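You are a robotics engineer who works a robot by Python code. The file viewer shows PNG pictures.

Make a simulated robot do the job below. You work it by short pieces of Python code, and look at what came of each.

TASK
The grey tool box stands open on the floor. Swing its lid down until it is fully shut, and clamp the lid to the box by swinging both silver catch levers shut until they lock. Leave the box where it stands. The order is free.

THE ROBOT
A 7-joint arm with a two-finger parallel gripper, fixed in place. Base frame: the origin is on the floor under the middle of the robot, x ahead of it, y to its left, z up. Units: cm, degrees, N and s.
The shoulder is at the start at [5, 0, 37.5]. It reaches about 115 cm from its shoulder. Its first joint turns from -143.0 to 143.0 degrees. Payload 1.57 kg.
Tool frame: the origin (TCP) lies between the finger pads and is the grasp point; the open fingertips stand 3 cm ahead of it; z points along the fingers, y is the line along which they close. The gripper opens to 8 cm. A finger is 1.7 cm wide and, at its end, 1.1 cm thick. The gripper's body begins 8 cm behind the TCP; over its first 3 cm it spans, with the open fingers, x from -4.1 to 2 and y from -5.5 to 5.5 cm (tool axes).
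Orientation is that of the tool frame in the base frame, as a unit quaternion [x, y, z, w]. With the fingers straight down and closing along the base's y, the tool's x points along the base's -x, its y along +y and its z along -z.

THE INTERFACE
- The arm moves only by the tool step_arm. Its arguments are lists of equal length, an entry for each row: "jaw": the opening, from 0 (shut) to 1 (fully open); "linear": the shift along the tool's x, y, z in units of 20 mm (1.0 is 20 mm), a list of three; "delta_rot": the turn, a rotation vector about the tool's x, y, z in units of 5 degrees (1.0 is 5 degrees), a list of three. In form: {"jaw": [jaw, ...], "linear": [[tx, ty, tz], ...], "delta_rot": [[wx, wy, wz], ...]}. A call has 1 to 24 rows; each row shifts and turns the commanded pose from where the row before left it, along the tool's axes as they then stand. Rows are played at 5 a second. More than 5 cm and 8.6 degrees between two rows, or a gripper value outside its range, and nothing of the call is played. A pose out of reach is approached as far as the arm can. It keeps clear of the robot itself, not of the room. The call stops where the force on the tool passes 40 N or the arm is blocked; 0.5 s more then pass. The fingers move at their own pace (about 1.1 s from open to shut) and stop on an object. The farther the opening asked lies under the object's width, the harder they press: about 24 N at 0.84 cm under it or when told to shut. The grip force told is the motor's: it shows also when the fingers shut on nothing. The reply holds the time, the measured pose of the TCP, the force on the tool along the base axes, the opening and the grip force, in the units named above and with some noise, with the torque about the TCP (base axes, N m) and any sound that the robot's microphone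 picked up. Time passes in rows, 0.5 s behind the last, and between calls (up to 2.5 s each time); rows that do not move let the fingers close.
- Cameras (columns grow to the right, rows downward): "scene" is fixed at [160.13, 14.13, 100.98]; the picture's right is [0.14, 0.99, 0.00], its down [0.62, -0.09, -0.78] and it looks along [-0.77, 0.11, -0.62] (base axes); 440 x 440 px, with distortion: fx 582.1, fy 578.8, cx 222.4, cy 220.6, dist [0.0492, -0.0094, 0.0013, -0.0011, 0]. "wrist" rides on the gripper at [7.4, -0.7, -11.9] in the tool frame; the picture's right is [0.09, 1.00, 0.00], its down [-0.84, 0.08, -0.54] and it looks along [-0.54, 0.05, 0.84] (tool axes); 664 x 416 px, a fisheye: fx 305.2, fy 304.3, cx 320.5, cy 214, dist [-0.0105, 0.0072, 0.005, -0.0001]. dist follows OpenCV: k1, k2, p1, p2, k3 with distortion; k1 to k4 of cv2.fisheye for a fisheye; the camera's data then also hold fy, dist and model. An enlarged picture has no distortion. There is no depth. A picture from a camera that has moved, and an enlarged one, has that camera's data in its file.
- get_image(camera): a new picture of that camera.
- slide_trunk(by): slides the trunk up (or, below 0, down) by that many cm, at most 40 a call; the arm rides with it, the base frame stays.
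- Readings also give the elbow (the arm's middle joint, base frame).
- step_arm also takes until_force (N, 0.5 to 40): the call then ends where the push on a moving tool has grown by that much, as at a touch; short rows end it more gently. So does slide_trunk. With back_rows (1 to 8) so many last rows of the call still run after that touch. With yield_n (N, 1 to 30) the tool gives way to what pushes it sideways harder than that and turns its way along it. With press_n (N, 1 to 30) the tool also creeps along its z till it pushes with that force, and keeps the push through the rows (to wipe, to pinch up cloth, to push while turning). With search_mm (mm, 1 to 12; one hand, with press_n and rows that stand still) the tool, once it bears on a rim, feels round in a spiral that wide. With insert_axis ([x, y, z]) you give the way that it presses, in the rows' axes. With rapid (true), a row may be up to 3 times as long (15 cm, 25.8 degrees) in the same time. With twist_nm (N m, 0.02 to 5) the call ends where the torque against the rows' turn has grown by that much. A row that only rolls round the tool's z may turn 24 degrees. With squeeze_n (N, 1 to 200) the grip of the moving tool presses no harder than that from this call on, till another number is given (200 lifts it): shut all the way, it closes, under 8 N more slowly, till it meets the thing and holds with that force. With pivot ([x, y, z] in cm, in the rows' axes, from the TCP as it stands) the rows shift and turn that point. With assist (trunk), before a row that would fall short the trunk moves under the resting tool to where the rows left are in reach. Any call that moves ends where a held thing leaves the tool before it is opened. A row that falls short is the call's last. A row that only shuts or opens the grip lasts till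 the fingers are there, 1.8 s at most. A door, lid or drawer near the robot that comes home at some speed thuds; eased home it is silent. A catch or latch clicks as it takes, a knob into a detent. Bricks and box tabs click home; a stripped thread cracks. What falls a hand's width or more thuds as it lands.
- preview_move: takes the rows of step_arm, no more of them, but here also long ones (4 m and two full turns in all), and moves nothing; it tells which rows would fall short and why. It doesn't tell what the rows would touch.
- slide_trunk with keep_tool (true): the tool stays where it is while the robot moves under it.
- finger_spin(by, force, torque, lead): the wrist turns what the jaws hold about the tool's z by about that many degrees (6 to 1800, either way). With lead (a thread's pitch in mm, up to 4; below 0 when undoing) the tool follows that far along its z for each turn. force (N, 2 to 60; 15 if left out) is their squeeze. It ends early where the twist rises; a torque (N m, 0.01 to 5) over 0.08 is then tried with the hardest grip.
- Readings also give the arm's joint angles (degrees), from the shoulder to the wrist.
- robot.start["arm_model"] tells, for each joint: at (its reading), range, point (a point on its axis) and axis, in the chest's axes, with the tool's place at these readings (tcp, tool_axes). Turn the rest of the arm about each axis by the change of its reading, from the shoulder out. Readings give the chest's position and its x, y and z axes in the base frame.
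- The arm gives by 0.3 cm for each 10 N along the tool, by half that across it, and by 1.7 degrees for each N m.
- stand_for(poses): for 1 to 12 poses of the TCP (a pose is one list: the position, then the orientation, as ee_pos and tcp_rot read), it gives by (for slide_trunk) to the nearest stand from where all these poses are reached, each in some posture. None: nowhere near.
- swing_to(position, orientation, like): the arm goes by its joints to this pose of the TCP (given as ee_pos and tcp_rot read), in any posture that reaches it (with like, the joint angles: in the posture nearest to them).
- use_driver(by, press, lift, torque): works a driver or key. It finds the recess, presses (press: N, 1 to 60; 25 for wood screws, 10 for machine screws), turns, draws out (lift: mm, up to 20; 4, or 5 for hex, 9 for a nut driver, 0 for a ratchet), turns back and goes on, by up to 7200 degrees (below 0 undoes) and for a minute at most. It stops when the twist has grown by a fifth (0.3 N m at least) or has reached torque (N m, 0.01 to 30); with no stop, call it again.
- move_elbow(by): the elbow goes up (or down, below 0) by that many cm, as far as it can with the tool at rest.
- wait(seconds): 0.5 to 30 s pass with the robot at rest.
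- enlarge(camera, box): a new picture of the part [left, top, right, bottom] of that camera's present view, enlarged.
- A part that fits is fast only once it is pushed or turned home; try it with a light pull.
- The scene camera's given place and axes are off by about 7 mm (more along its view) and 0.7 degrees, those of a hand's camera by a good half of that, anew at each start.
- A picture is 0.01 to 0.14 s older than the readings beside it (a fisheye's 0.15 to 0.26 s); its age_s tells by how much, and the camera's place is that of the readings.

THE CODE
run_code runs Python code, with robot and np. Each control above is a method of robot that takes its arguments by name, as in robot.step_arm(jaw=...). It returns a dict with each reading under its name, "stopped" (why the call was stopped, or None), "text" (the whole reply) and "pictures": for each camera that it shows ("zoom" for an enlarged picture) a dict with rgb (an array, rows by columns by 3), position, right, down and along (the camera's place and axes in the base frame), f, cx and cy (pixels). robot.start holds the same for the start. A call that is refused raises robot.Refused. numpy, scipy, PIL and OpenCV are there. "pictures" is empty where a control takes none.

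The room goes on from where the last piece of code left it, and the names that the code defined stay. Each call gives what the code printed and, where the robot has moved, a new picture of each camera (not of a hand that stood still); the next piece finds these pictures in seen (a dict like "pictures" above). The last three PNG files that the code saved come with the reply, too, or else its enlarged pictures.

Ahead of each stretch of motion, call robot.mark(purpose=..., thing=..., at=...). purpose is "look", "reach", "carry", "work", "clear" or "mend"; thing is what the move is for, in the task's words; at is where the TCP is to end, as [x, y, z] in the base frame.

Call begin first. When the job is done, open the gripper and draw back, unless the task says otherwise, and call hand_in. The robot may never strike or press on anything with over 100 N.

Request:
begin()

```text
The code runs in /workdir/runs/start0.
t: 0.0
ee_pos: [60.12, 6.07, 52.0]
tcp_rot: [0.0, 1.0, -0.001, 0.0]
force: [0.1, -0.2, 0.6]
ft_torque: [0.01, 0.01, 0.01]
opening: 7.98
finger_force: 0.2
joint angles: [-6.8, 9.8, 0.5, 18.1, -0.8, 26.1, 6.5]
elbow: [37.82, 3.44, 87.32]
trunk travel left (down, up): [-9.5, 11.5]
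chest position: [0.02, -0.01, 45.93]
chest axes: [[1.0, -0.0002, -0.002], [0.0002, 1.0, -0.0013], [0.002, 0.0013, 1.0]]
at 0 s; pictures: scene, wrist
```

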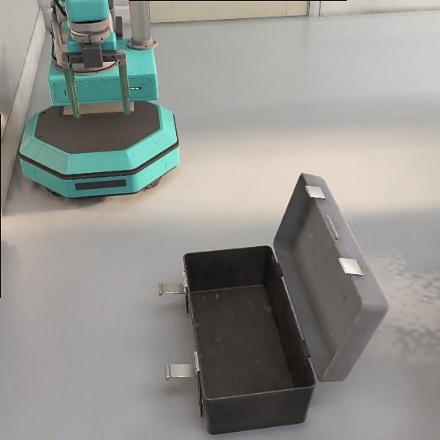

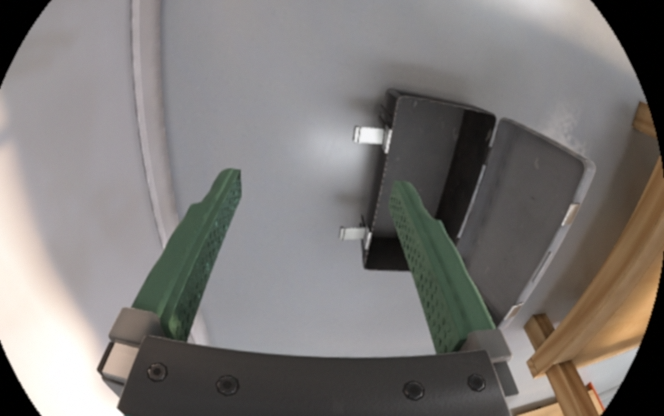

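```python
print(robot.start.keys())
print(robot.start['arm_model'])
for k,p in robot.start['pictures'].items():
    print(k,{a:b for a,b in p.items() if a!='rgb'})
z1=robot.enlarge(camera='scene',box=[140,160,410,440])
z2=robot.enlarge(camera='scene',box=[145,250,225,330])
z3=robot.enlarge(camera='scene',box=[150,345,230,425])
```

```text
dict_keys(['stopped', 'text', 't', 'ee_pos', 'tcp_rot', 'force', 'ft_torque', 'opening', 'finger_force', 'joint angles', 'elbow', 'trunk travel left (down, up)', 'chest position', 'chest axes', 'pictures', 'arm_model'])
{'at': [-6.83, 9.76, 0.48, 18.11, -0.84, 26.06, 6.54], 'range': [[-141.0, 141.0], [-24.0, 37.0], [-36.0, 36.0], [-17.0, 37.0], [-164.0, 164.0], [-39.0, 39.0], [-172.0, 172.0]], 'point': [[4.92, -0.05, -8.46], [8.48, 0.36, 13.92], [15.45, 1.12, 26.49], [37.83, 3.38, 41.46], [44.83, 4.18, 40.01], [59.8, 5.91, 27.88], [59.82, 5.92, 21.88]], 'axis': [[0.002, 0.0013, -1.0], [-0.3569, 2.9787, 0.003], [1.7339, 0.2087, -0.9747], [-0.4435, 3.9749, 0.0623], [0.9731, 0.1117, -0.2015], [-0.3415, 2.9805, 0.0035], [0.0031, 0.0015, -1.0]], 'slides': [False, False, False, False, False, False, False], 'tcp': [59.87, 5.95, 6.38], 'tool_axes': [[-1.0, 0.0001, -0.0031], [0.0001, 1.0, 0.0015], [0.0031, 0.0015, -1.0]]}
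scene {'position': array([160.13,  14.13, 100.98]), 'right': array([0.1419, 0.9899, 0.    ]), 'down': array([ 0.6166, -0.0884, -0.7823]), 'along': array([-0.7744,  0.111 , -0.6229]), 'f': 582.1, 'cx': 222.4, 'cy': 220.6, 'fy': 578.8, 'dist': array([ 0.0492, -0.0094,  0.0013, -0.0011,  0.    ]), 'model': 'radial', 'age_s': 0.077}
wrist {'position': array([52.75,  5.48, 64.04]), 'right': array([-9.210e-02,  9.958e-01,  2.000e-04]), 'down': array([0.8371, 0.0774, 0.5415]), 'along': array([ 0.5392,  0.05  , -0.8407]), 'f': 305.2, 'cx': 320.5, 'cy': 214.0, 'fy': 304.3, 'dist': array([-0.0105,  0.0072,  0.005 , -0.0001]), 'model': 'fisheye', 'age_s': 0.184}
at 0 s; pictures: 002_zoom.png, 003_zoom.png, 004_zoom.png
```

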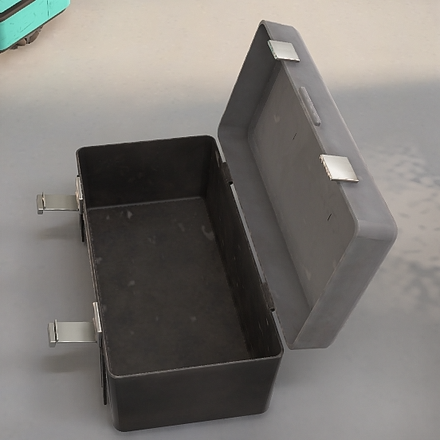

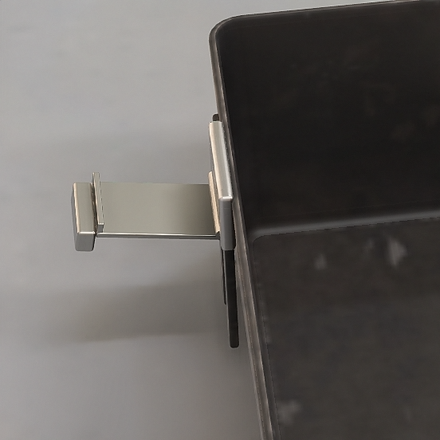

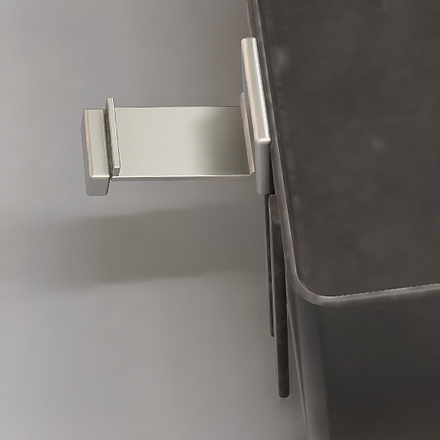

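```python
w1=robot.enlarge(camera='wrist',box=[320,60,620,360])
w2=robot.enlarge(camera='wrist',box=[335,95,415,175])
w3=robot.enlarge(camera='wrist',box=[320,195,400,275])
for w in (w1,w2,w3,z1):
    print({a:(b if a!='rgb' else b.shape) for a,b in w['pictures']['zoom'].items()})
```

```text
{'position': array([52.75,  5.48, 64.04]), 'right': array([-9.210e-02,  9.958e-01,  2.000e-04]), 'down': array([0.8371, 0.0774, 0.5415]), 'along': array([ 0.5392,  0.05  , -0.8407]), 'f': 382.6, 'cx': 0.5, 'cy': 343.4, 'age_s': 0.184, 'rgb': (664, 664, 3)}
{'position': array([52.75,  5.48, 64.04]), 'right': array([-9.210e-02,  9.958e-01,  2.000e-04]), 'down': array([0.8371, 0.0774, 0.5415]), 'along': array([ 0.5392,  0.05  , -0.8407]), 'f': 2221.6, 'cx': -97.9, 'cy': 950.7, 'age_s': 0.184, 'rgb': (664, 664, 3)}
{'position': array([52.75,  5.48, 64.04]), 'right': array([-9.210e-02,  9.958e-01,  2.000e-04]), 'down': array([0.8371, 0.0774, 0.5415]), 'along': array([ 0.5392,  0.05  , -0.8407]), 'f': 2436.4, 'cx': 4.2, 'cy': 156.0, 'age_s': 0.184, 'rgb': (664, 664, 3)}
{'position': array([160.13,  14.13, 100.98]), 'right': array([0.1419, 0.9899, 0.    ]), 'down': array([ 0.6166, -0.0884, -0.7823]), 'along': array([-0.7744,  0.111 , -0.6229]), 'f': 915.6, 'cx': 137.6, 'cy': 95.7, 'age_s': 0.077, 'rgb': (440, 440, 3)}
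at 0 s; pictures: 005_zoom.png, 006_zoom.png, 007_zoom.png
```

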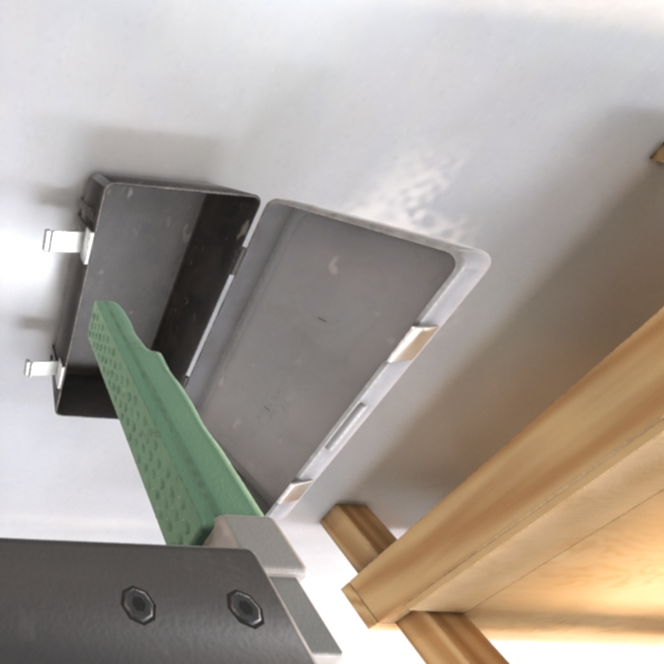

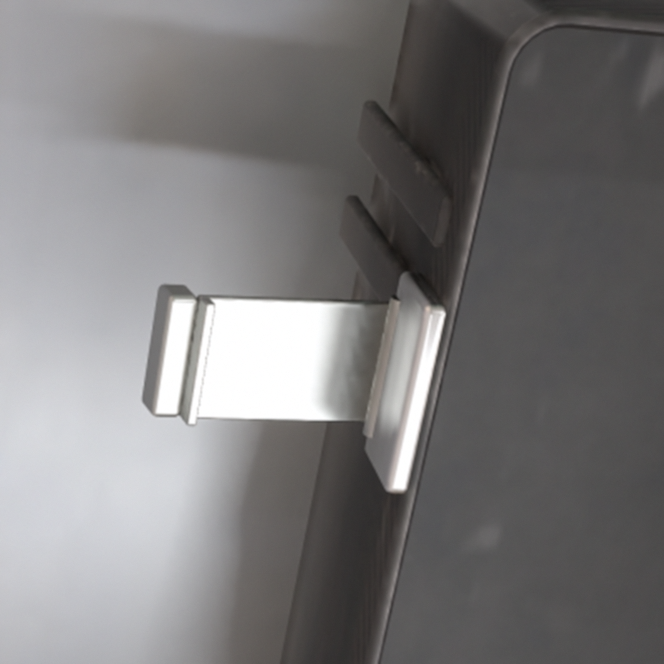

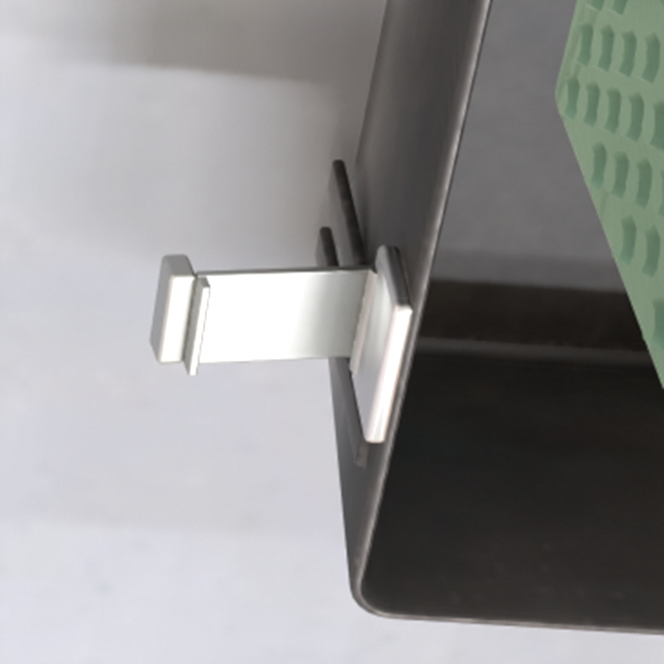

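```python
import cv2
from PIL import Image, ImageDraw
from scipy.spatial.transform import Rotation as R
def P(z): return z['pictures']['zoom']
def ray(p,u,v):
    fy=p.get('fy',p['f'])
    if 'dist' in p:
        K=np.array([[p['f'],0,p['cx']],[0,fy,p['cy']],[0,0,1.]])
        pts=np.array([[[u,v]]],float)
        if p['model']=='fisheye': n=cv2.fisheye.undistortPoints(pts,K,np.array(p['dist']))[0,0]
        else: n=cv2.undistortPoints(pts,K,np.array(p['dist']))[0,0]
    else: n=[(u-p['cx'])/p['f'],(v-p['cy'])/fy]
    d=np.array(p['right'])*n[0]+np.array(p['down'])*n[1]+np.array(p['along'])
    return np.array(p['position'],float),d/np.linalg.norm(d)
def proj(p,X):
    X=np.atleast_2d(np.array(X,float))-np.array(p['position'])
    C=np.stack([X@np.array(p['right']),X@np.array(p['down']),X@np.array(p['along'])],1)
    fy=p.get('fy',p['f'])
    K=np.array([[p['f'],0,p['cx']],[0,fy,p['cy']],[0,0,1.]])
    if 'dist' in p:
        if p['model']=='fisheye': return cv2.fisheye.projectPoints(C[None],np.zeros(3),np.zeros(3),K,np.array(p['dist']))[0][0]
        return cv2.projectPoints(C,np.zeros(3),np.zeros(3),K,np.array(p['dist']))[0][:,0]
    return np.stack([C[:,0]/C[:,2]*p['f']+p['cx'],C[:,1]/C[:,2]*fy+p['cy']],1)
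def tri(*obs):
    A=np.zeros((3,3));b=np.zeros(3);rs=[ray(*o) for o in obs]
    for o,d in rs:
        M=np.eye(3)-np.outer(d,d);A+=M;b+=M@o
    X=np.linalg.solve(A,b)
    return X.round(2),[round(float(np.linalg.norm(np.cross(X-o,d))),2) for o,d in rs]
def onz(p,u,v,z):
    o,d=ray(p,u,v);return (o+d*(z-o[2])/d[2]).round(2)
S=robot.start['pictures']['scene'];W=robot.start['pictures']['wrist']
print('far plate top +x',tri((P(z3),264,141),(P(w2),437,309)))
print('far plate top -x',tri((P(z3),249,39),(P(w2),397,490)))
print('near plate top +x',tri((P(z2),226,197),(P(w3),403,308)))
print('near plate top -x',tri((P(z2),215,123),(P(w3),374,441)))
print('far tip top +x',tri((P(z3),100,177),(P(w2),183,298)))
print('far tip top -x',tri((P(z3),95,110),(P(w2),166,414)))
print('near tip top +x',tri((P(z2),86,233),(P(w3),182,277)))
print('near tip top -x',tri((P(z2),83,184),(P(w3),170,361)))
print('rim FR +x',tri((P(z1),110,376),(P(w1),107,182)))
print('rim back +x',tri((P(z1),281,356),(P(w1),259,197)))
print('rim front -x',tri((P(z1),78,149),(P(w1),57,413)))
print('lid front +x',tri((P(z1),358,233),(P(w1),455,254)))
print('lid hinge +x',tri((P(z1),292,347),(P(w1),270,201)))
z4=robot.enlarge(camera='scene',box=[270,160,360,250])
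z5=robot.enlarge(camera='scene',box=[310,240,400,330])
z6=robot.enlarge(camera='scene',box=[270,330,370,430])
```

```text
far plate top +x (array([ 74.1 ,  23.16, -11.94]), [2.67, 2.67])
far plate top -x (array([76.87, 21.56, -2.1 ]), [1.64, 1.64])
near plate top +x (array([82.08, 17.53, 22.98]), [0.94, 0.94])
near plate top -x (array([82.58, 16.89, 26.87]), [1.33, 1.33])
far tip top +x (array([ 74.67,  15.38, -12.97]), [1.9, 1.9])
far tip top -x (array([76.49, 14.93, -6.27]), [1.38, 1.38])
near tip top +x (array([82.23, 12.79, 22.21]), [0.8, 0.8])
near tip top -x (array([82.51, 12.64, 24.79]), [1.02, 1.02])
rim FR +x (array([ 67.99,  26.93, -31.  ]), [4.71, 4.71])
rim back +x (array([ 68.35,  57.15, -26.23]), [7.22, 7.22])
rim front -x (array([82.75, 16.66, 31.31]), [1.81, 1.81])
lid front +x (array([69.  , 64.73,  6.93]), [8.69, 8.69])
lid hinge +x (array([ 68.5 ,  58.55, -23.94]), [7.01, 7.01])
at 0 s; pictures: 008_zoom.png, 009_zoom.png, 010_zoom.png
```

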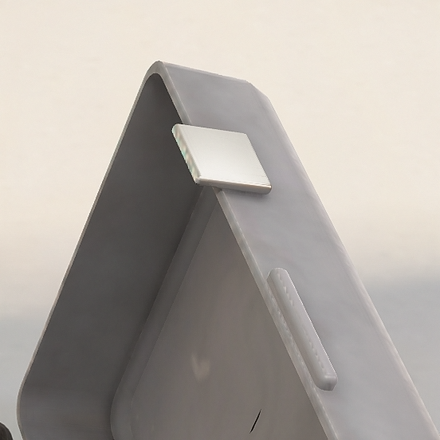

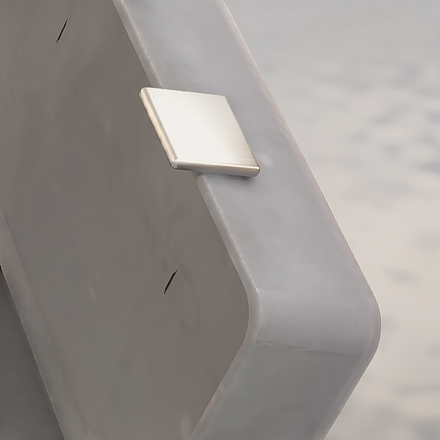

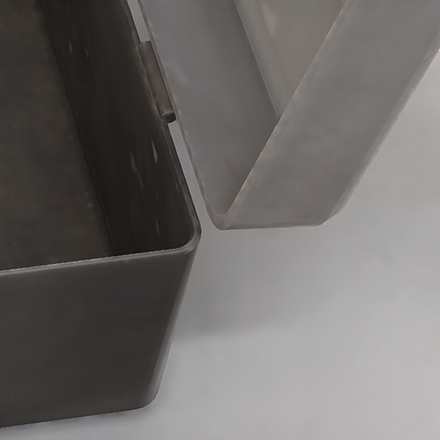

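```python
print('far plate top +x',tri((P(z3),264,141),(P(w3),374,441)))
print('far plate top -x',tri((P(z3),249,39),(P(w3),403,308)))
print('near plate top +x',tri((P(z2),226,197),(P(w2),397,490)))
print('near plate top -x',tri((P(z2),215,123),(P(w2),437,309)))
print('far tip top +x',tri((P(z3),100,177),(P(w3),170,361)))
print('far tip top -x',tri((P(z3),95,110),(P(w3),182,277)))
print('near tip top +x',tri((P(z2),86,233),(P(w2),166,414)))
print('near tip top -x',tri((P(z2),83,184),(P(w2),183,298)))
print('rim front +x',tri((P(z1),110,376),(P(w1),57,413)))
print('rim back -x',tri((P(z1),213,137),(P(w1),259,197)))
print('rim front -x',tri((P(z1),78,149),(P(w1),107,182)))
print('lid front -x',tri((P(z1),263,21),(P(w1),455,254)))
print('lid hinge -x',tri((P(z1),218,132),(P(w1),270,201)))
w4=robot.enlarge(camera='wrist',box=[520,140,620,240])
w5=robot.enlarge(camera='wrist',box=[480,240,580,340])
w6=robot.enlarge(camera='wrist',box=[370,70,520,220])
```

```text
far plate top +x (array([93.74, 19.23, 12.91]), [0.08, 0.08])
far plate top -x (array([89.35, 19.21, 12.8 ]), [0.1, 0.1])
near plate top +x (array([71.37, 19.15, 12.64]), [0.12, 0.12])
near plate top -x (array([67.  , 19.15, 12.49]), [0.15, 0.15])
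far tip top +x (array([92.99, 13.7 , 11.01]), [0.06, 0.06])
far tip top -x (array([90.19, 13.7 , 10.97]), [0.03, 0.03])
near tip top +x (array([70.66, 13.6 , 10.7 ]), [0.09, 0.09])
near tip top -x (array([67.81, 13.61, 10.59]), [0.06, 0.06])
rim front +x (array([99.67, 19.88, 12.67]), [0.21, 0.21])
rim back -x (array([60.57, 39.79, 11.92]), [0.15, 0.15])
rim front -x (array([60.57, 19.73, 12.01]), [0.09, 0.09])
lid front -x (array([60.54, 45.59, 31.96]), [0.13, 0.13])
lid hinge -x (array([60.76, 40.52, 13.06]), [0.26, 0.26])
at 0 s; pictures: 011_zoom.png, 012_zoom.png, 013_zoom.png
```

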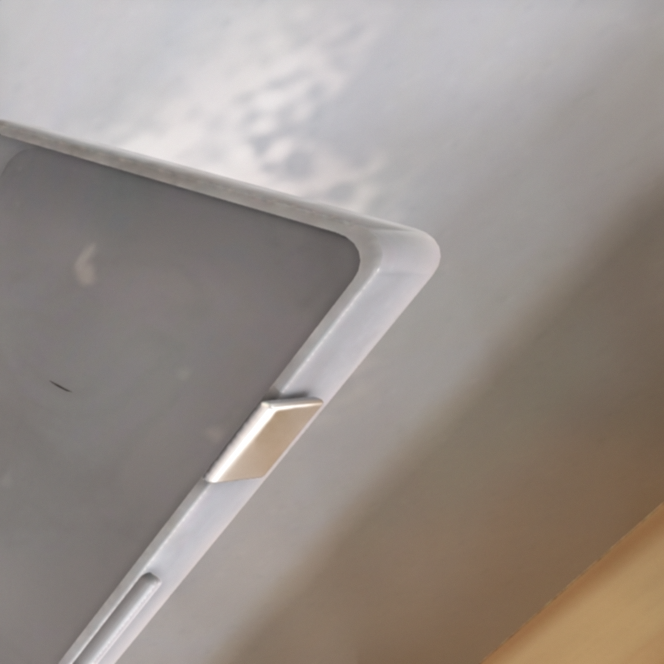

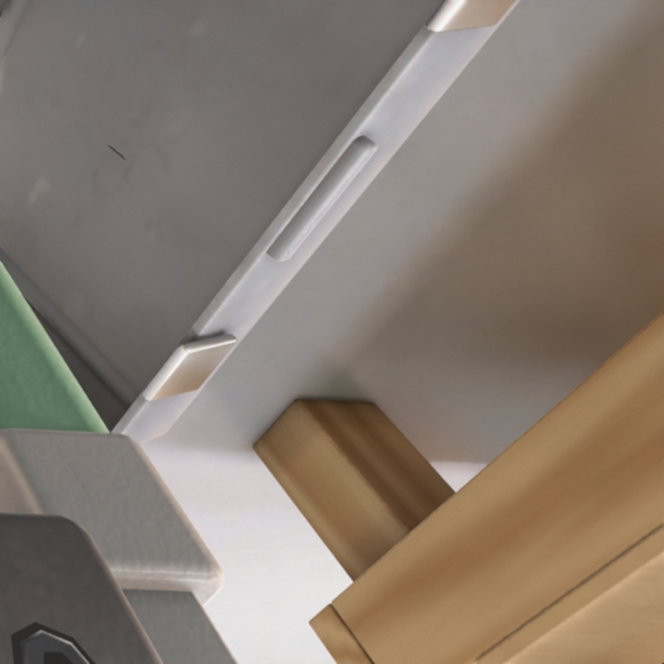

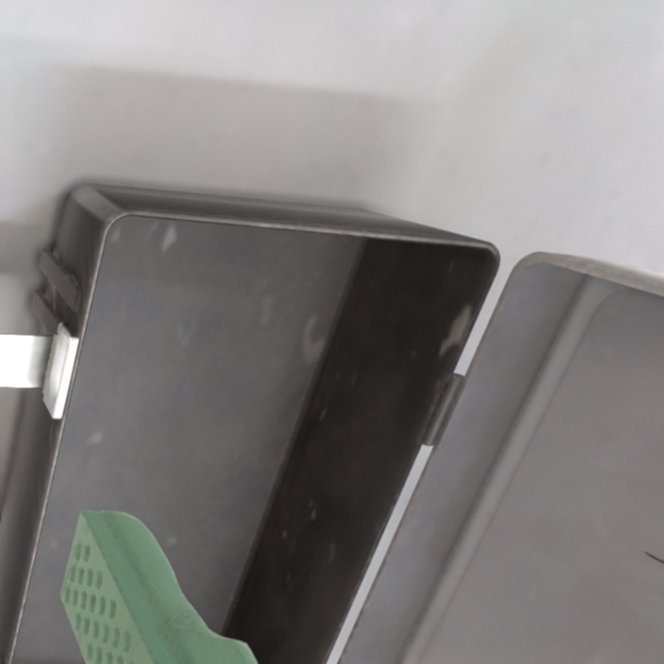

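```python
print('keeper near, -x low',tri((P(z4),176,125),(P(w4),265,403)))
print('keeper near, -x high',tri((P(z4),245,134),(P(w4),322,400)))
print('keeper near, +x low',tri((P(z4),197,181),(P(w4),209,481)))
print('keeper near, +x high',tri((P(z4),270,188),(P(w4),264,477)))
print('keeper far, -x low',tri((P(z5),143,89),(P(w5),185,345)))
print('keeper far, -x high',tri((P(z5),224,96),(P(w5),235,337)))
print('keeper far, +x low',tri((P(z5),174,164),(P(w5),146,399)))
print('keeper far, +x high',tri((P(z5),259,170),(P(w5),196,391)))
print('lip -x',tri((P(z4),277,269),(P(w5),367,140)))
print('lip +x',tri((P(z4),328,386),(P(w5),277,258)))
print('lid top corner -x',tri((P(z4),255,86),(P(w4),436,245)))
print('lid rim corner -x',tri((P(z4),157,66),(P(w4),360,238)))
print('scratch',tri((P(z4),255,425),(P(w4),61,386)))
print('lever pivot near -x',tri((P(z2),211,173),(P(w2),394,300)))
print('lever pivot near +x',tri((P(z2),218,232),(P(w2),368,436)))
print('lever root near -x',tri((P(z2),209,184),(P(w2),388,303)))
print('lever root near +x',tri((P(z2),216,236),(P(w2),364,421)))
print('hook near -x',tri((P(z2),96,173),(P(w2),207,297)))
print('hook near +x',tri((P(z2),100,224),(P(w2),191,424)))
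print('hook far -x',tri((P(z3),110,98),(P(w3),206,279)))
print('hook far +x',tri((P(z3),116,167),(P(w3),193,373)))
print('floor corners', onz(P(z1),120,431,0),onz(P(z1),265,413,0),onz(P(w6),78,183,0))
# table
print('table leg foot',onz(P(w5),255,446,0),onz(P(w5),298,399,0),onz(P(w5),373,403,0))
print('other leg', onz(W,633,125,0), onz(W,640,102,0))
for z in (30,40,45,50,55,60): print(z,onz(W,528,366,z),onz(W,660,160,z),onz(W,533,378,z))
z7=robot.enlarge(camera='scene',box=[240,220,320,300])
w7=robot.enlarge(camera='wrist',box=[470,100,530,160])
```

```text
keeper near, -x low (array([67.01, 44.66, 33.5 ]), [0.28, 0.28])
keeper near, -x high (array([66.99, 47.74, 32.79]), [0.35, 0.35])
keeper near, +x low (array([70.87, 44.62, 33.55]), [0.41, 0.41])
keeper near, +x high (array([70.85, 47.75, 32.87]), [0.42, 0.42])
keeper far, -x low (array([89.21, 44.77, 33.59]), [0.3, 0.3])
keeper far, -x high (array([89.26, 47.8 , 32.9 ]), [0.27, 0.27])
keeper far, +x low (array([93.15, 44.68, 33.74]), [0.35, 0.35])
keeper far, +x high (array([93.2 , 47.76, 33.06]), [0.33, 0.33])
lip -x (array([76.61, 46.26, 33.13]), [0.26, 0.26])
lip +x (array([83.58, 46.29, 33.12]), [0.39, 0.39])
lid top corner -x (array([60.8 , 50.09, 30.76]), [0.28, 0.28])
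lid rim corner -x (array([60.51, 45.57, 31.93]), [0.16, 0.16])
scratch (array([72.63, 47.88, 21.52]), [0.39, 0.39])
lever pivot near -x (array([67.5 , 18.76, 10.2 ]), [0.07, 0.07])
lever pivot near +x (array([70.9 , 18.78, 10.27]), [0.11, 0.11])
lever root near -x (array([67.7 , 18.69,  9.8 ]), [0.11, 0.11])
lever root near +x (array([70.67, 18.7 ,  9.83]), [0.11, 0.11])
hook near -x (array([67.63, 14.14, 10.95]), [0.04, 0.04])
hook near +x (array([70.7 , 14.18, 11.16]), [0.09, 0.09])
hook far -x (array([89.98, 14.27, 11.27]), [0.06, 0.06])
hook far +x (array([93.  , 14.29, 11.46]), [0.09, 0.09])
floor corners [98.91 20.75  0.  ] [99.03 38.77  0.  ] [61.05 20.74  0.  ]
table leg foot [145.45 105.36   0.  ] [137.06 105.31   0.  ] [136.98 113.55   0.  ]
other leg [ 51.04 105.2    0.  ] [ 43.04 104.91   0.  ]
30 [124.85  77.03  30.  ] [55.47 74.05 30.  ] [136.11  88.12  30.  ]
40 [103.67  56.01  40.  ] [54.67 53.9  40.  ] [111.62  63.84  40.  ]
45 [93.08 45.5  45.  ] [54.27 43.83 45.  ] [99.38 51.7  45.  ]
50 [82.49 34.99 50.  ] [53.87 33.76 50.  ] [87.13 39.57 50.  ]
55 [71.9  24.48 55.  ] [53.47 23.69 55.  ] [74.89 27.43 55.  ]
60 [61.31 13.97 60.  ] [53.07 13.62 60.  ] [62.64 15.29 60.  ]
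at 0 s; pictures: 014_zoom.png, 015_zoom.png
```

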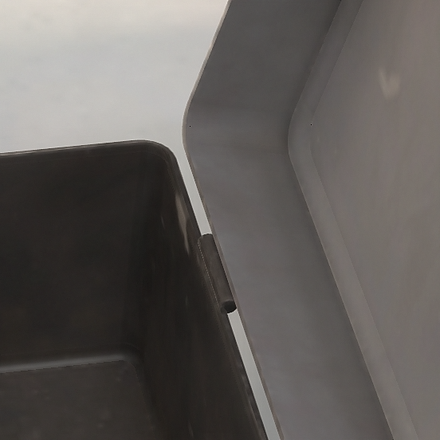

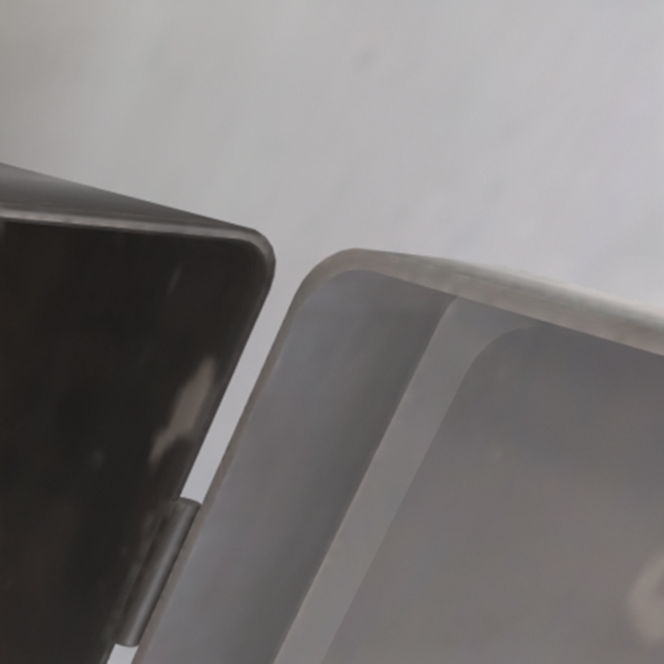

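```python
print('hinge -x',tri((P(z7),206,238),(P(w7),189,503)))
print('hinge +x',tri((P(z7),230,307),(P(w7),126,640)))
g1=robot.enlarge(camera='scene',box=[30,0,170,140])
g2=robot.enlarge(camera='scene',box=[60,50,135,125])
g3=robot.enlarge(camera='wrist',box=[190,110,450,370])
ee=np.array(robot.start['ee_pos'])
tips=[ee+[0,-4,-3],ee+[0,4,-3]]
print(proj(P(g2),tips),proj(P(g3),tips))
```

```text
hinge -x (array([67.03, 40.11, 12.65]), [0.28, 0.28])
hinge +x (array([70.96, 40.21, 12.47]), [0.25, 0.25])
[[126.33292242 373.97424378]
 [379.85346044 357.01638701]] [[170.12742514 167.81266134]
 [485.23313379 194.13060366]]
at 0 s; pictures: 016_zoom.png, 017_zoom.png, 018_zoom.png
```

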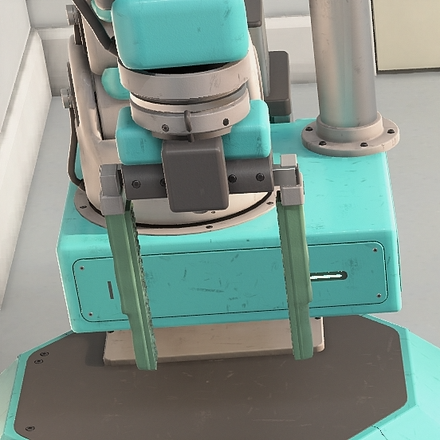

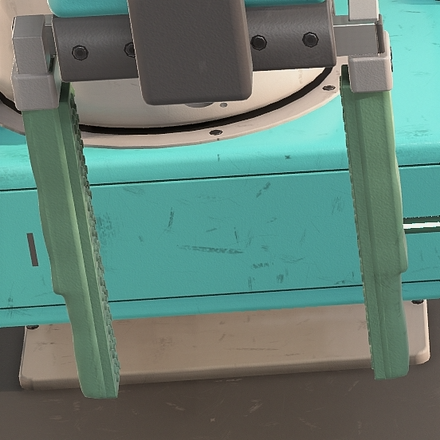

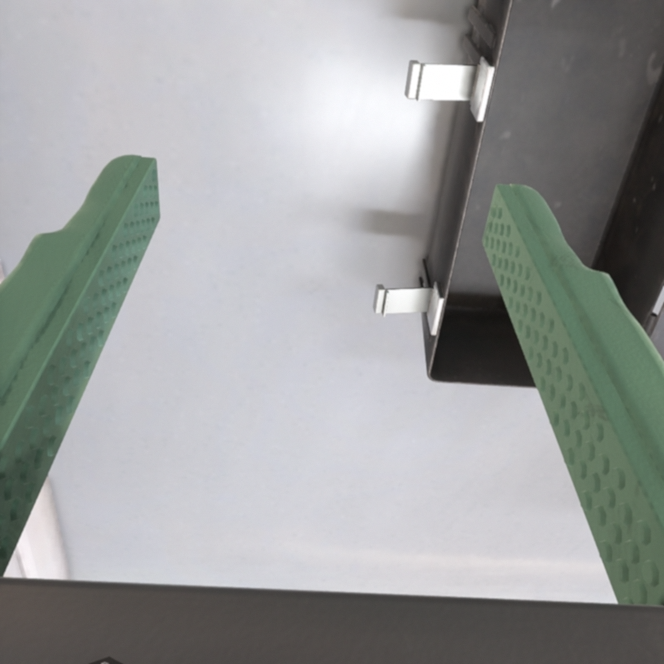

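```python
R0=R.from_quat([0,1,0,0])
def Rphi(phi): return R.from_euler('x',phi,degrees=True)*R0
def rows_from(p0,r0,poses):
    lin=[];rot=[];jaw=[]
    p=np.array(p0,float);r=r0
    for (q,s,g) in poses:
        q=np.array(q,float)
        lin.append((r.inv().apply(q-p)/2).tolist())
        rot.append((np.degrees((r.inv()*s).as_rotvec())/5).tolist())
        jaw.append(float(np.clip(g/8,0,1)));p=q;r=s
    return dict(jaw=jaw,linear=lin,delta_rot=rot)
def tcp_from_tip(x,ty,tz,phi,g):
    r=Rphi(phi)
    return np.array([x,ty,tz])-r.apply([0,-g/2,3])
keys=[(np.array([80.2,49,40.5]),0),(np.array([80.2,48,33]),0),(tcp_from_tip(80.2,19.2,12.2,62,6.5),62),
(tcp_from_tip(69.2,14.7,8,60,6.5),60),(tcp_from_tip(69.2,18.2,15,60,6.5),60),(tcp_from_tip(91.5,14.7,8,60,6.5),60),(tcp_from_tip(91.5,18.2,15,60,6.5),60)]
print(robot.stand_for(poses=[list(map(float,p))+Rphi(f).as_quat().tolist() for p,f in keys]))
cur_p=np.array(robot.start['ee_pos']);cur_r=R.from_quat(robot.start['tcp_rot'])
r=robot.preview_move(**rows_from(cur_p,cur_r,[(p,Rphi(f),8) for p,f in keys]))
print(r)
```

```text
{'stopped': None, 'text': 'by: None', 'by': None, 'pictures': {}}
{'stopped': None, 'text': 'would fall short: row 1, 2, 3, 6, 7 (row 1: joint 6 at its end (1 is at the shoulder); short by 19.5 cm and 0.0 degrees; no clear posture reaches the last pose from here; it does with the tool turned by [0.0, -15.0, -26.0] degrees about the base axes; with assist the robot looks for a place from which the rows are in reach)', 'would fall short': 'row 1, 2, 3, 6, 7 (row 1: joint 6 at its end (1 is at the shoulder); short by 19.5 cm and 0.0 degrees; no clear posture reaches the last pose from here; it does with the tool turned by [0.0, -15.0, -26.0] degrees about the base axes; with assist the robot looks for a place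 from which the rows are in reach)', 'pictures': {}}
at 0 s; pictures: scene, wrist
```

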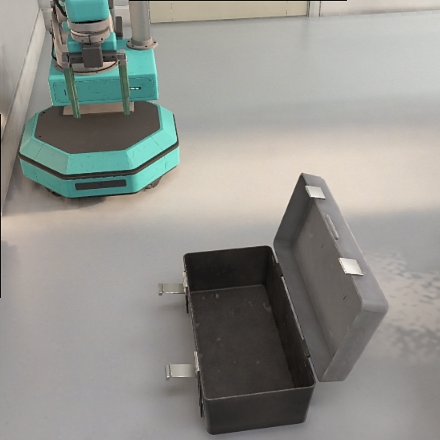

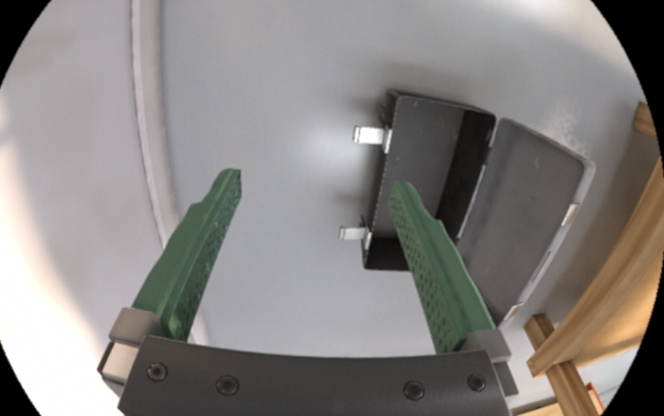

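```python
from scipy.optimize import least_squares
AM=robot.start['arm_model'];lo=np.array(AM['range'])[:,0];hi=np.array(AM['range'])[:,1]
def rx(a):
    c,s=np.cos(a),np.sin(a);return np.array([[1,0,0],[0,c,-s],[0,s,c]])
def ry(a):
    c,s=np.cos(a),np.sin(a);return np.array([[c,0,s],[0,1,0],[-s,0,c]])
def rz(a):
    c,s=np.cos(a),np.sin(a);return np.array([[c,-s,0],[s,c,0],[0,0,1]])
L=7.19
def fk(q,trunk=0,pts=False):
    q=np.radians(q);p=np.array([4.95,-0.03,45.93+0.05+trunk]);M=rz(-q[0]);out=[p.copy()]
    def adv(d):
        nonlocal p
        p=p+M[:,2]*d;out.append(p.copy())
    for i in range(3): M=M@ry(q[1]);adv(L)
    for i in range(2): M=M@rx(q[2]);adv(L)
    for i in range(4): M=M@ry(q[3]);adv(L)
    M=M@rz(q[4]);adv(6.37)
    for i in range(3): M=M@ry(q[5]);adv(L if i<2 else 6.0)
    M=M@rz(q[6]);adv(15.5)
    return (p,M,np.array(out)) if pts else (p,M)
p,M,o=fk(AM['at'],pts=True);print((o-[0,0,45.93]).round(2),M.round(3))
def ik(pos,rot,q0,trunk=0):
    Mt=rot.as_matrix()
    def f(q):
        p,M=fk(q,trunk)
        return np.r_[p-pos,30*R.from_matrix(Mt.T@M).as_rotvec(),0.002*(q-q0)*[1,3,2,4,1,3,1],0.1*((q-(lo+hi)/2)/((hi-lo)/2))**3]
    s=least_squares(f,np.clip(q0,lo+.01,hi-.01),bounds=(lo,hi))
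    e=f(s.x);return s.x,np.linalg.norm(e[:3]),np.degrees(np.linalg.norm(e[3:6])/30)
q0=np.array(AM['at'])
for tr in (0,-9.5):
  for p,f in keys:
    q,e,a=ik(p,Rphi(f),q0,tr);print(tr,p.round(1),f,q.round(0),round(e,2),round(a,1))
```

```text
[[ 4.950e+00 -3.000e-02  5.000e-02]
 [ 6.160e+00  1.100e-01  7.140e+00]
 [ 8.550e+00  4.000e-01  1.391e+01]
 [ 1.204e+01  8.200e-01  2.018e+01]
 [ 1.554e+01  1.180e+00  2.646e+01]
 [ 1.904e+01  1.480e+00  3.273e+01]
 [ 2.431e+01  1.990e+00  3.759e+01]
 [ 3.082e+01  2.670e+00  4.057e+01]
 [ 3.792e+01  3.450e+00  4.137e+01]
 [ 4.491e+01  4.250e+00  3.991e+01]
 [ 5.111e+01  4.960e+00  3.862e+01]
 [ 5.675e+01  5.610e+00  3.421e+01]
 [ 5.990e+01  5.970e+00  2.776e+01]
 [ 5.991e+01  5.980e+00  2.176e+01]
 [ 5.994e+01  5.980e+00  6.260e+00]] [[-1.     0.     0.002]
 [ 0.     1.     0.   ]
 [-0.002  0.    -1.   ]]
0 [80.2 49.  40.5] 0 [-33.  30.  -0.  -5.   0.  33.  33.] 7.94 13.2
0 [80.2 48.  33. ] 0 [-33.  31.   0.  -5.   0.  32.  33.] 7.08 11.7
0 [80.2 18.1 16.5] 62 [  4.  37.   2.  -1.  63.  29. -19.] 1.17 1.9
0 [69.2 13.7 12.3] 60 [  5.  31.   4.  11.  61.  26. -49.] 0.0 0.0
0 [69.2 17.2 19.3] 60 [ -3.  28.   9.  14.  58.  25. -48.] 0.0 0.0
0 [91.5 13.7 12.3] 60 [  5.  37.   2.  -1.  60.  25. -19.] 8.3 12.9
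0 [91.5 17.2 19.3] 60 [  3.  37.   2.  -3.  60.  27. -11.] 6.82 10.9
-9.5 [80.2 49.  40.5] 0 [-33.  27.  -0.  -5.   0.  35.  33.] 9.18 15.4
-9.5 [80.2 48.  33. ] 0 [-33.  29.  -0.  -5.   0.  34.  33.] 7.85 13.1
-9.5 [80.2 18.1 16.5] 62 [  5.  34.   2.  -0.  62.  31. -14.] 0.01 0.0
-9.5 [69.2 13.7 12.3] 60 [ -1.  27.   9.  14.  55.  26. -47.] 0.0 0.0
-9.5 [69.2 17.2 19.3] 60 [ -7.  24.  12.  15.  51.  25. -42.] 0.0 0.0
-9.5 [91.5 13.7 12.3] 60 [ 5. 37.  2. -4. 60. 28. -9.] 6.6 10.8
-9.5 [91.5 17.2 19.3] 60 [ 3. 35.  2. -4. 60. 29. -4.] 5.82 9.6
at 0 s; pictures: none, as the robot has not moved
```

```python
def Rt(phi,lam): return R.from_euler('x',phi,degrees=True)*R.from_euler('y',-lam,degrees=True)*R0
def tcp_c(c,phi,lam,g):  # c: leading corner of the lower finger's pad
    return np.array(c,float)-Rt(phi,lam).apply([0.85,-g/2,3])
tests=[('pre',(78,45.0,36),0),('top',(78,44.3,30.5),0),('top10',(78,44.3,31),10),('top20',(78,44.3,31.5),20),('top x64',(64,44.3,30.5),0),('70deg',(78,33,31),10),('shut',(78,19.3,12.3),62),('nearlo',(69.2,14.7,8),60),('farlo',(91.5,14.7,8),60),('farlo50',(91.5,14.7,8),50),('farhi',(91.5,18.2,15),60)]
for tr in (0,-5,-9):
  for n,c,phi in tests:
    for lam in range(0,70,3):
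        q,e,a=ik(tcp_c(c,phi,lam,6.5),Rt(phi,lam),q0,tr)
        if e<0.05 and a<0.2: print(tr,n,lam,q.round(0));break
    else: print(tr,n,'none')
```

```text
0 pre 30 [-39.  29.  -1.  -3. -19.  27.  40.]
0 top 27 [-38.  31.  -1.  -4. -17.  27.  39.]
0 top10 21 [-33.  29.  -1.  -1.  -4.  25.  37.]
0 top20 15 [-29.  29.  -0.  -1.  10.  25.  31.]
0 top x64 0 [-38.  29.  -0.  -3.   0.  35.  39.]
0 70deg 9 [-24.  28.  -0.  -0.   5.  29.  25.]
0 shut 3 [  5.  36.   1.   2.  63.  28. -25.]
0 nearlo 0 [  6.  32.   4.  10.  61.  26. -47.]
0 farlo 39 [  1.  36.   3.   5.  95.  16. -52.]
0 farlo50 33 [  3.  36.   0.   3.  72.  15. -35.]
0 farhi 30 [  2.  35.   1.   3.  77.  18. -31.]
-5 pre 33 [-39.  27.  -2.  -1. -21.  26.  41.]
-5 top 30 [-38.  28.  -1.  -1. -19.  25.  42.]
-5 top10 24 [-33.  27.  -1.   1.  -6.  24.  38.]
-5 top20 18 [-29.  26.  -0.   1.   8.  24.  33.]
-5 top x64 3 [-38.  27.  -1.  -1.  -2.  34.  39.]
-5 70deg 12 [-24.  25.  -0.   1.   4.  28.  26.]
-5 shut 0 [  5.  34.   1.   1.  62.  29. -20.]
-5 nearlo 0 [  3.  29.   6.  12.  58.  26. -47.]
-5 farlo 30 [  5.  37.   1.   1.  74.  19. -28.]
-5 farlo50 27 [  3.  36.   1.   0.  60.  19. -20.]
-5 farhi 24 [  3.  37.   2.  -3.  65.  22. -11.]
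-9 pre 36 [-39.  26.  -2.  -0. -23.  26.  42.]
-9 top 33 [-37.  26.  -2.   1. -21.  24.  44.]
-9 top10 24 [-34.  27.  -1.  -3.  -6.  28.  37.]
-9 top20 18 [-30.  27.  -0.  -2.   7.  27.  34.]
-9 top x64 6 [-38.  25.  -1.   0.  -3.  33.  40.]
-9 70deg 12 [-24.  26.  -0.  -1.   4.  31.  26.]
-9 shut 0 [  5.  32.   2.   4.  61.  29. -21.]
-9 nearlo 0 [  0.  27.   8.  13.  56.  26. -45.]
-9 farlo 27 [  5.  36.   1.   0.  70.  21. -22.]
-9 farlo50 24 [  3.  36.   1.  -2.  55.  22. -12.]
-9 farhi 24 [  3.  33.   1.   1.  67.  22. -16.]
at 0 s; pictures: none, as the robot has not moved
```

```python
from scipy.spatial.transform import Slerp
log=[]
def show(r):
    print({k:r[k] for k in r if k not in('pictures','text','chest axes','elbow')})
def go(poses,**kw):
    global cur_p,cur_r,last
    r=robot.step_arm(**rows_from(cur_p,cur_r,poses),**kw)
    if r['stopped']:
        cur_p=np.array(r['ee_pos']);cur_r=R.from_quat(r['tcp_rot'])
    else:
        cur_p=np.array(poses[-1][0],float);cur_r=poses[-1][1]
    last=r;log.append(r)
    print(r['text']);print('aim',np.round(poses[-1][0],2),'err',(np.array(r['ee_pos'])-poses[-1][0]).round(2),np.degrees((R.from_quat(r['tcp_rot'])*poses[-1][1].inv()).as_rotvec()).round(1))
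    return r
def line(p1,r1,g0,g1,n,p0=None,r0=None):
    p0=cur_p if p0 is None else p0;r0=cur_r if r0 is None else r0
    sl=Slerp([0,1],R.concatenate([r0,r1]))
    out=[]
    for i in range(1,n+1):
        t=i/n;s=min(1,0.35*t+0.65*(3*t*t-2*t**3))
        out.append((p0+(np.array(p1)-p0)*s,sl(s),g0+(g1-g0)*s))
    return out
pre=np.array([77.3,49.3,39.5]);rp=Rt(5,33)
print(ik(pre,rp,q0,-7))
q,e,a=ik(pre,rp,q0,-7)
assert e<0.05
robot.mark(purpose='reach',thing='lid of the grey tool box',at=pre.tolist())
r=robot.slide_trunk(by=-7);print(r['text'])
cur_p=np.array(r['ee_pos']);cur_r=R.from_quat(r['tcp_rot'])
path=line(pre,rp,8,8,15)
pv=robot.preview_move(**rows_from(cur_p,cur_r,path));print(pv['text'])
if 'row 1' not in pv['text'] and 'short by' not in pv['text']: go(path)
```

```text
(array([-38.42999279,  27.02317804,  -1.19803069,  -2.31219792,
       -17.4429715 ,  26.61487769,  41.10099927]), np.float64(0.012854808222820029), np.float64(0.020682423765740105))
t: 1.4
ee_pos: [60.12, 6.08, 45.1]
tcp_rot: [0.0, 1.0, -0.001, 0.0]
force: [0.4, 0.5, -0.1]
ft_torque: [-0.06, 0.02, 0.01]
opening: 7.98
finger_force: 0.0
joint angles: [-6.7, 9.8, 0.4, 18.1, -0.7, 26.1, 6.5]
elbow: [37.83, 3.45, 80.61]
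trunk travel left (down, up): [-2.5, 18.5]
chest position: [0.17, 0.18, 38.92]
chest axes: [[1.0, 0.0, -0.002], [0.0, 1.0, -0.0012], [0.002, 0.0012, 1.0]]
every row is in reach
t: 6.0
ee_pos: [77.44, 49.3, 39.61]
tcp_rot: [0.012, 0.958, 0.043, 0.282]
force: [0.3, -0.1, -0.8]
ft_torque: [-0.02, -0.02, -0.02]
opening: 7.98
finger_force: 0.1
joint angles: [-28.7, 28.3, -7.8, -4.8, -17.7, 28.8, 42.7]
elbow: [45.34, 31.84, 56.83]
joints allow a turn about the tool's z of: [130.0, -210.0]
trunk travel left (down, up): [-2.5, 18.5]
chest position: [0.08, 0.19, 38.93]
chest axes: [[1.0, 0.0, -0.0027], [0.0, 1.0, -0.0035], [0.0027, 0.0035, 1.0]]
aim [77.3 49.3 39.5] err [0.14 0.   0.11] [0.1 0.2 0.1]
at 6 s; pictures: scene, wrist
```

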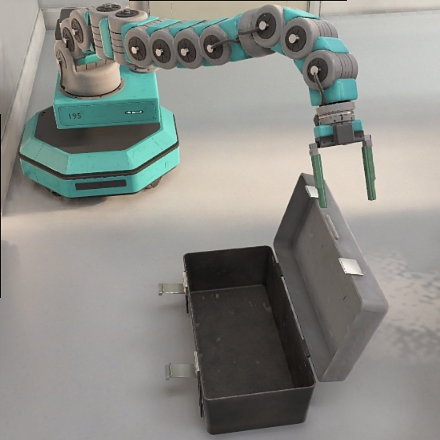

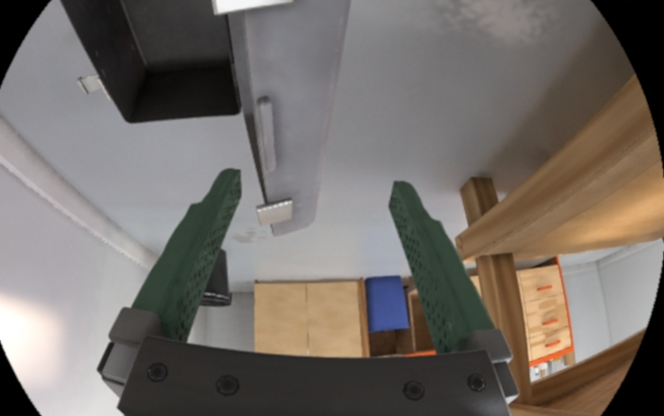

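```python
st1=last
a1=robot.enlarge(camera='wrist',box=[190,0,440,250])
a2=robot.enlarge(camera='scene',box=[295,160,385,250])
a3=robot.enlarge(camera='wrist',box=[60,0,260,200])
```

```text
at 6 s; pictures: 026_zoom.png, 027_zoom.png, 028_zoom.png
```

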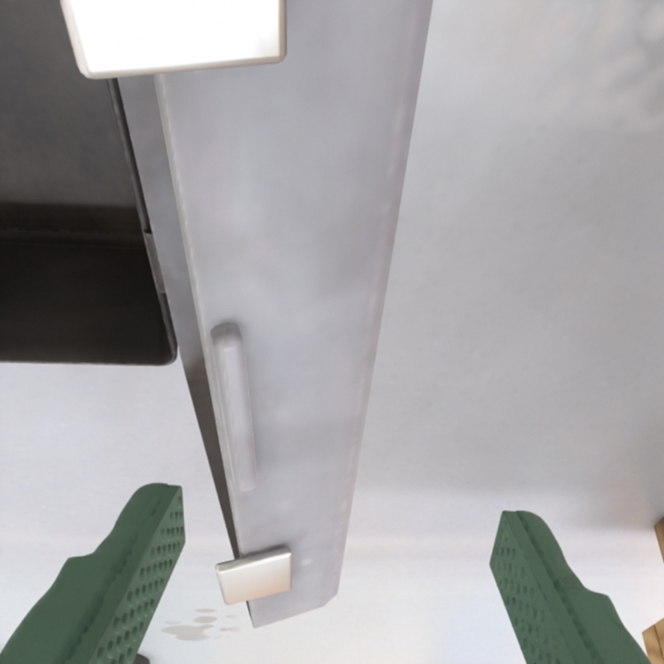

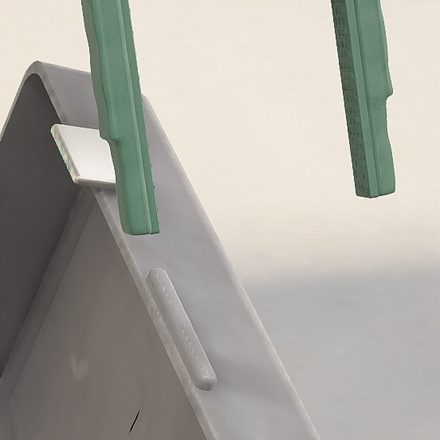

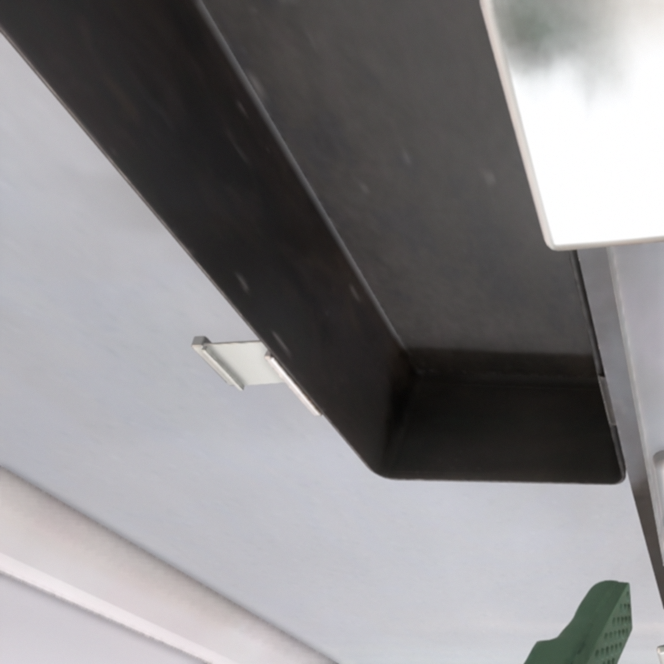

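```python
stands={0:robot.start,1:st1}
# obs: name -> list of (pic, cam, stand, u, v)
def s_(z,u,v,k=0): return (P(z),'s',k,u,v)
def w_(z,u,v,k=0): return (P(z),'w',k,u,v)
OBS={
'fp+':[s_(z3,264,141),w_(w3,374,441),w_(a3,319,414,1)],
'fp-':[s_(z3,249,39),w_(w3,403,308),w_(a3,270,356,1)],
'np+':[s_(z2,226,197),w_(w2,397,490)],
'np-':[s_(z2,215,123),w_(w2,437,309)],
'ft+':[s_(z3,100,177),w_(w3,170,361)],
'ft-':[s_(z3,95,110),w_(w3,182,277),w_(a3,197,346,1)],
'nt+':[s_(z2,86,233),w_(w2,166,414)],
'nt-':[s_(z2,83,184),w_(w2,183,298)],
'nh-':[s_(z2,96,173),w_(w2,207,297)],
'nh+':[s_(z2,100,224),w_(w2,191,424)],
'fh-':[s_(z3,110,98),w_(w3,206,279)],
'fh+':[s_(z3,116,167),w_(w3,193,373),w_(a3,242,390,1)],
'nk-lo':[s_(z4,176,125),w_(w4,265,403)],
'nk-hi':[s_(z4,245,134),w_(w4,322,400)],
'nk+lo':[s_(z4,198,178),w_(w4,212,481),w_(a1,86,73,1)],
'nk+hi':[s_(z4,270,186),w_(w4,264,477),w_(a1,281,57,1)],
'fk-lo':[s_(z5,143,89),w_(w5,185,345),w_(a1,219,570,1)],
'fk-hi':[s_(z5,224,96),w_(w5,235,337),w_(a1,290,553,1)],
'fk+lo':[s_(z5,175,162),w_(w5,148,399),w_(a1,227,604,1)],
'fk+hi':[s_(z5,259,168),w_(w5,196,391),w_(a1,289,589,1)],
'lip-':[s_(z4,279,271),w_(w5,367,143),w_(a1,228,340,1)],
'lip+':[s_(z4,329,378),w_(w5,279,258),w_(a1,247,487,1)],
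'hg-':[s_(z7,206,238),w_(w7,189,503)],
'hg+':[s_(z7,230,307),w_(w7,126,640)],
}
# finger pad corners: (pic,cam,stand,u,v, sx, sy)
FO=[w_(g3,157,158)+(1,-1),w_(g3,160,217)+(-1,-1),w_(g3,498,184)+(1,1),w_(g3,483,243)+(-1,1),
s_(g2,119,375)+(1,-1),s_(g2,117,397)+(-1,-1),s_(g2,375,379)+(-1,1),
s_(a2,159,233,1)+(1,-1),s_(a2,356,196,1)+(1,1),s_(a2,370,198,1)+(-1,1)]
LEVEL=[('fp+','np-'),('fp-','np+'),('ft+','nt-'),('fh+','nh-'),('nk-lo','fk+lo'),('nk-hi','fk+hi'),('nk+hi','fk-hi')]
def corr(p,d,e=None):
    B=np.stack([p['right'],p['down'],p['along']],1)
    B2=B@R.from_rotvec(np.radians(d[3:])).as_matrix();pos=np.array(p['position'])+B@d[:3]
    if e is not None: B2=R.from_rotvec(np.radians(e[3:])).as_matrix()@B2;pos=pos+e[:3]
    q=dict(p);q.update(position=pos,right=B2[:,0],down=B2[:,1],along=B2[:,2]);return q
def bundle():
    global ds,dw,PT,FG,ES
    names=list(OBS);ks=list(stands)
    X0=np.array([tri(*[(o[0],o[3],o[4]) for o in OBS[n]])[0] for n in names])
    def un(x): return x[:6],x[6:12],x[12:15],dict(zip(ks,x[15:15+6*len(ks)].reshape(-1,6))),dict(zip(names,x[15+6*len(ks):].reshape(-1,3)))
    def f(x):
        ds,dw,fg,es,pt=un(x);res=[ds/[.4,.4,.8,.45,.45,.45],dw/[.25,.25,.45,.25,.25,.25],(fg-[.85,4,3])/[.15,.08,.15]]
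        for k in ks: res.append(es[k]/[.06,.06,.06,.1,.1,.1])
        def one(o,X):
            p=corr(o[0],ds) if o[1]=='s' else corr(o[0],dw,es[o[2]])
            d=np.linalg.norm(X-p['position']);sg=np.hypot(0.04/d*p['f'],1.5)
            return (proj(p,X)[0]-o[3:5])/sg
        for n in names:
            for o in OBS[n]: res.append(one(o,pt[n]))
        for o in FO:
            st=stands[o[2]];X=np.array(st['ee_pos'])+es[o[2]][:3]+R.from_quat(st['tcp_rot']).apply([fg[0]*o[5],(fg[1]-4+st['opening']/2)*o[6],fg[2]])
            res.append(one(o,X))
        for a,b in LEVEL: res.append([(pt[a][2]-pt[b][2])/0.04])
        return np.concatenate(res)
    s=least_squares(f,np.r_[np.zeros(12),.85,4,3,np.zeros(6*len(ks)),X0.ravel()],loss='soft_l1',f_scale=2)
    ds,dw,FG,ES,PT=un(s.x)
    print('rms',np.sqrt(np.mean(s.fun**2)).round(2),'max',np.abs(s.fun).max().round(1),ds.round(2),dw.round(2),FG.round(2),{k:v.round(2) for k,v in ES.items()})
    for n in names: print(n,PT[n].round(2))
bundle()
def Cs(z): return corr(P(z),ds)
def Cw(z,k=None): return corr(P(z),dw,ES.get(k))
print('rim front +x',tri((Cs(z1),110,376),(Cw(w1,0),57,413),(Cw(a3,1),378,474)))
print('rim back +x',tri((Cs(z6),195,245),(Cw(a3,1),621,480)))
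print('far hinge +x',tri((Cs(z6),168,114),(Cw(a3,1),613,424)))
print('piv',tri((Cs(z2),211,173),(Cw(w2,0),394,300)),tri((Cs(z2),218,232),(Cw(w2,0),368,436)))
print('root',tri((Cs(z2),209,184),(Cw(w2,0),388,303)),tri((Cs(z2),216,236),(Cw(w2,0),364,421)))
```

```text
rms 0.62 max 4.0 [-0.06  0.17 -0.73  0.31  0.17  0.19] [ 0.04 -0.36  0.23  0.05  0.07  0.32] [0.8  4.06 2.7 ] {0: array([ 0.02,  0.01,  0.03,  0.04,  0.03, -0.05]), 1: array([-0.03, -0.01, -0.03, -0.02, -0.02,  0.01])}
fp+ [93.35 19.33 12.77]
fp- [88.95 19.33 12.75]
np+ [71.   19.33 12.77]
np- [66.64 19.33 12.77]
ft+ [92.56 13.8  10.89]
ft- [89.73 13.78 10.92]
nt+ [70.24 13.78 10.93]
nt- [67.42 13.79 10.89]
nh- [67.24 14.3  11.31]
nh+ [70.29 14.36 11.39]
fh- [89.55 14.37 11.2 ]
fh+ [92.58 14.38 11.33]
nk-lo [66.89 44.86 33.64]
nk-hi [66.88 47.98 32.94]
nk+lo [70.7  44.95 33.72]
nk+hi [70.68 48.   32.94]
fk-lo [89.14 44.96 33.59]
fk-hi [89.19 48.   32.9 ]
fk+lo [93.01 44.93 33.66]
fk+hi [93.07 47.98 32.95]
lip- [76.65 46.54 33.18]
lip+ [83.31 46.54 33.25]
hg- [66.81 40.33 12.83]
hg+ [70.74 40.43 12.61]
rim front +x (array([99.3 , 19.93, 12.53]), [0.1, 0.14, 0.05])
rim back +x (array([99.41, 39.69, 12.45]), [0.08, 0.08])
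far hinge +x (array([93.1 , 40.23, 12.94]), [0.04, 0.04])
piv (array([67.14, 18.94, 10.47]), [0.05, 0.05]) (array([70.52, 18.95, 10.49]), [0.0, 0.0])
root (array([67.34, 18.87, 10.07]), [0.0, 0.0]) (array([70.3 , 18.87, 10.05]), [0.0, 0.0])
at 6 s; pictures: none, as the robot has not moved
```

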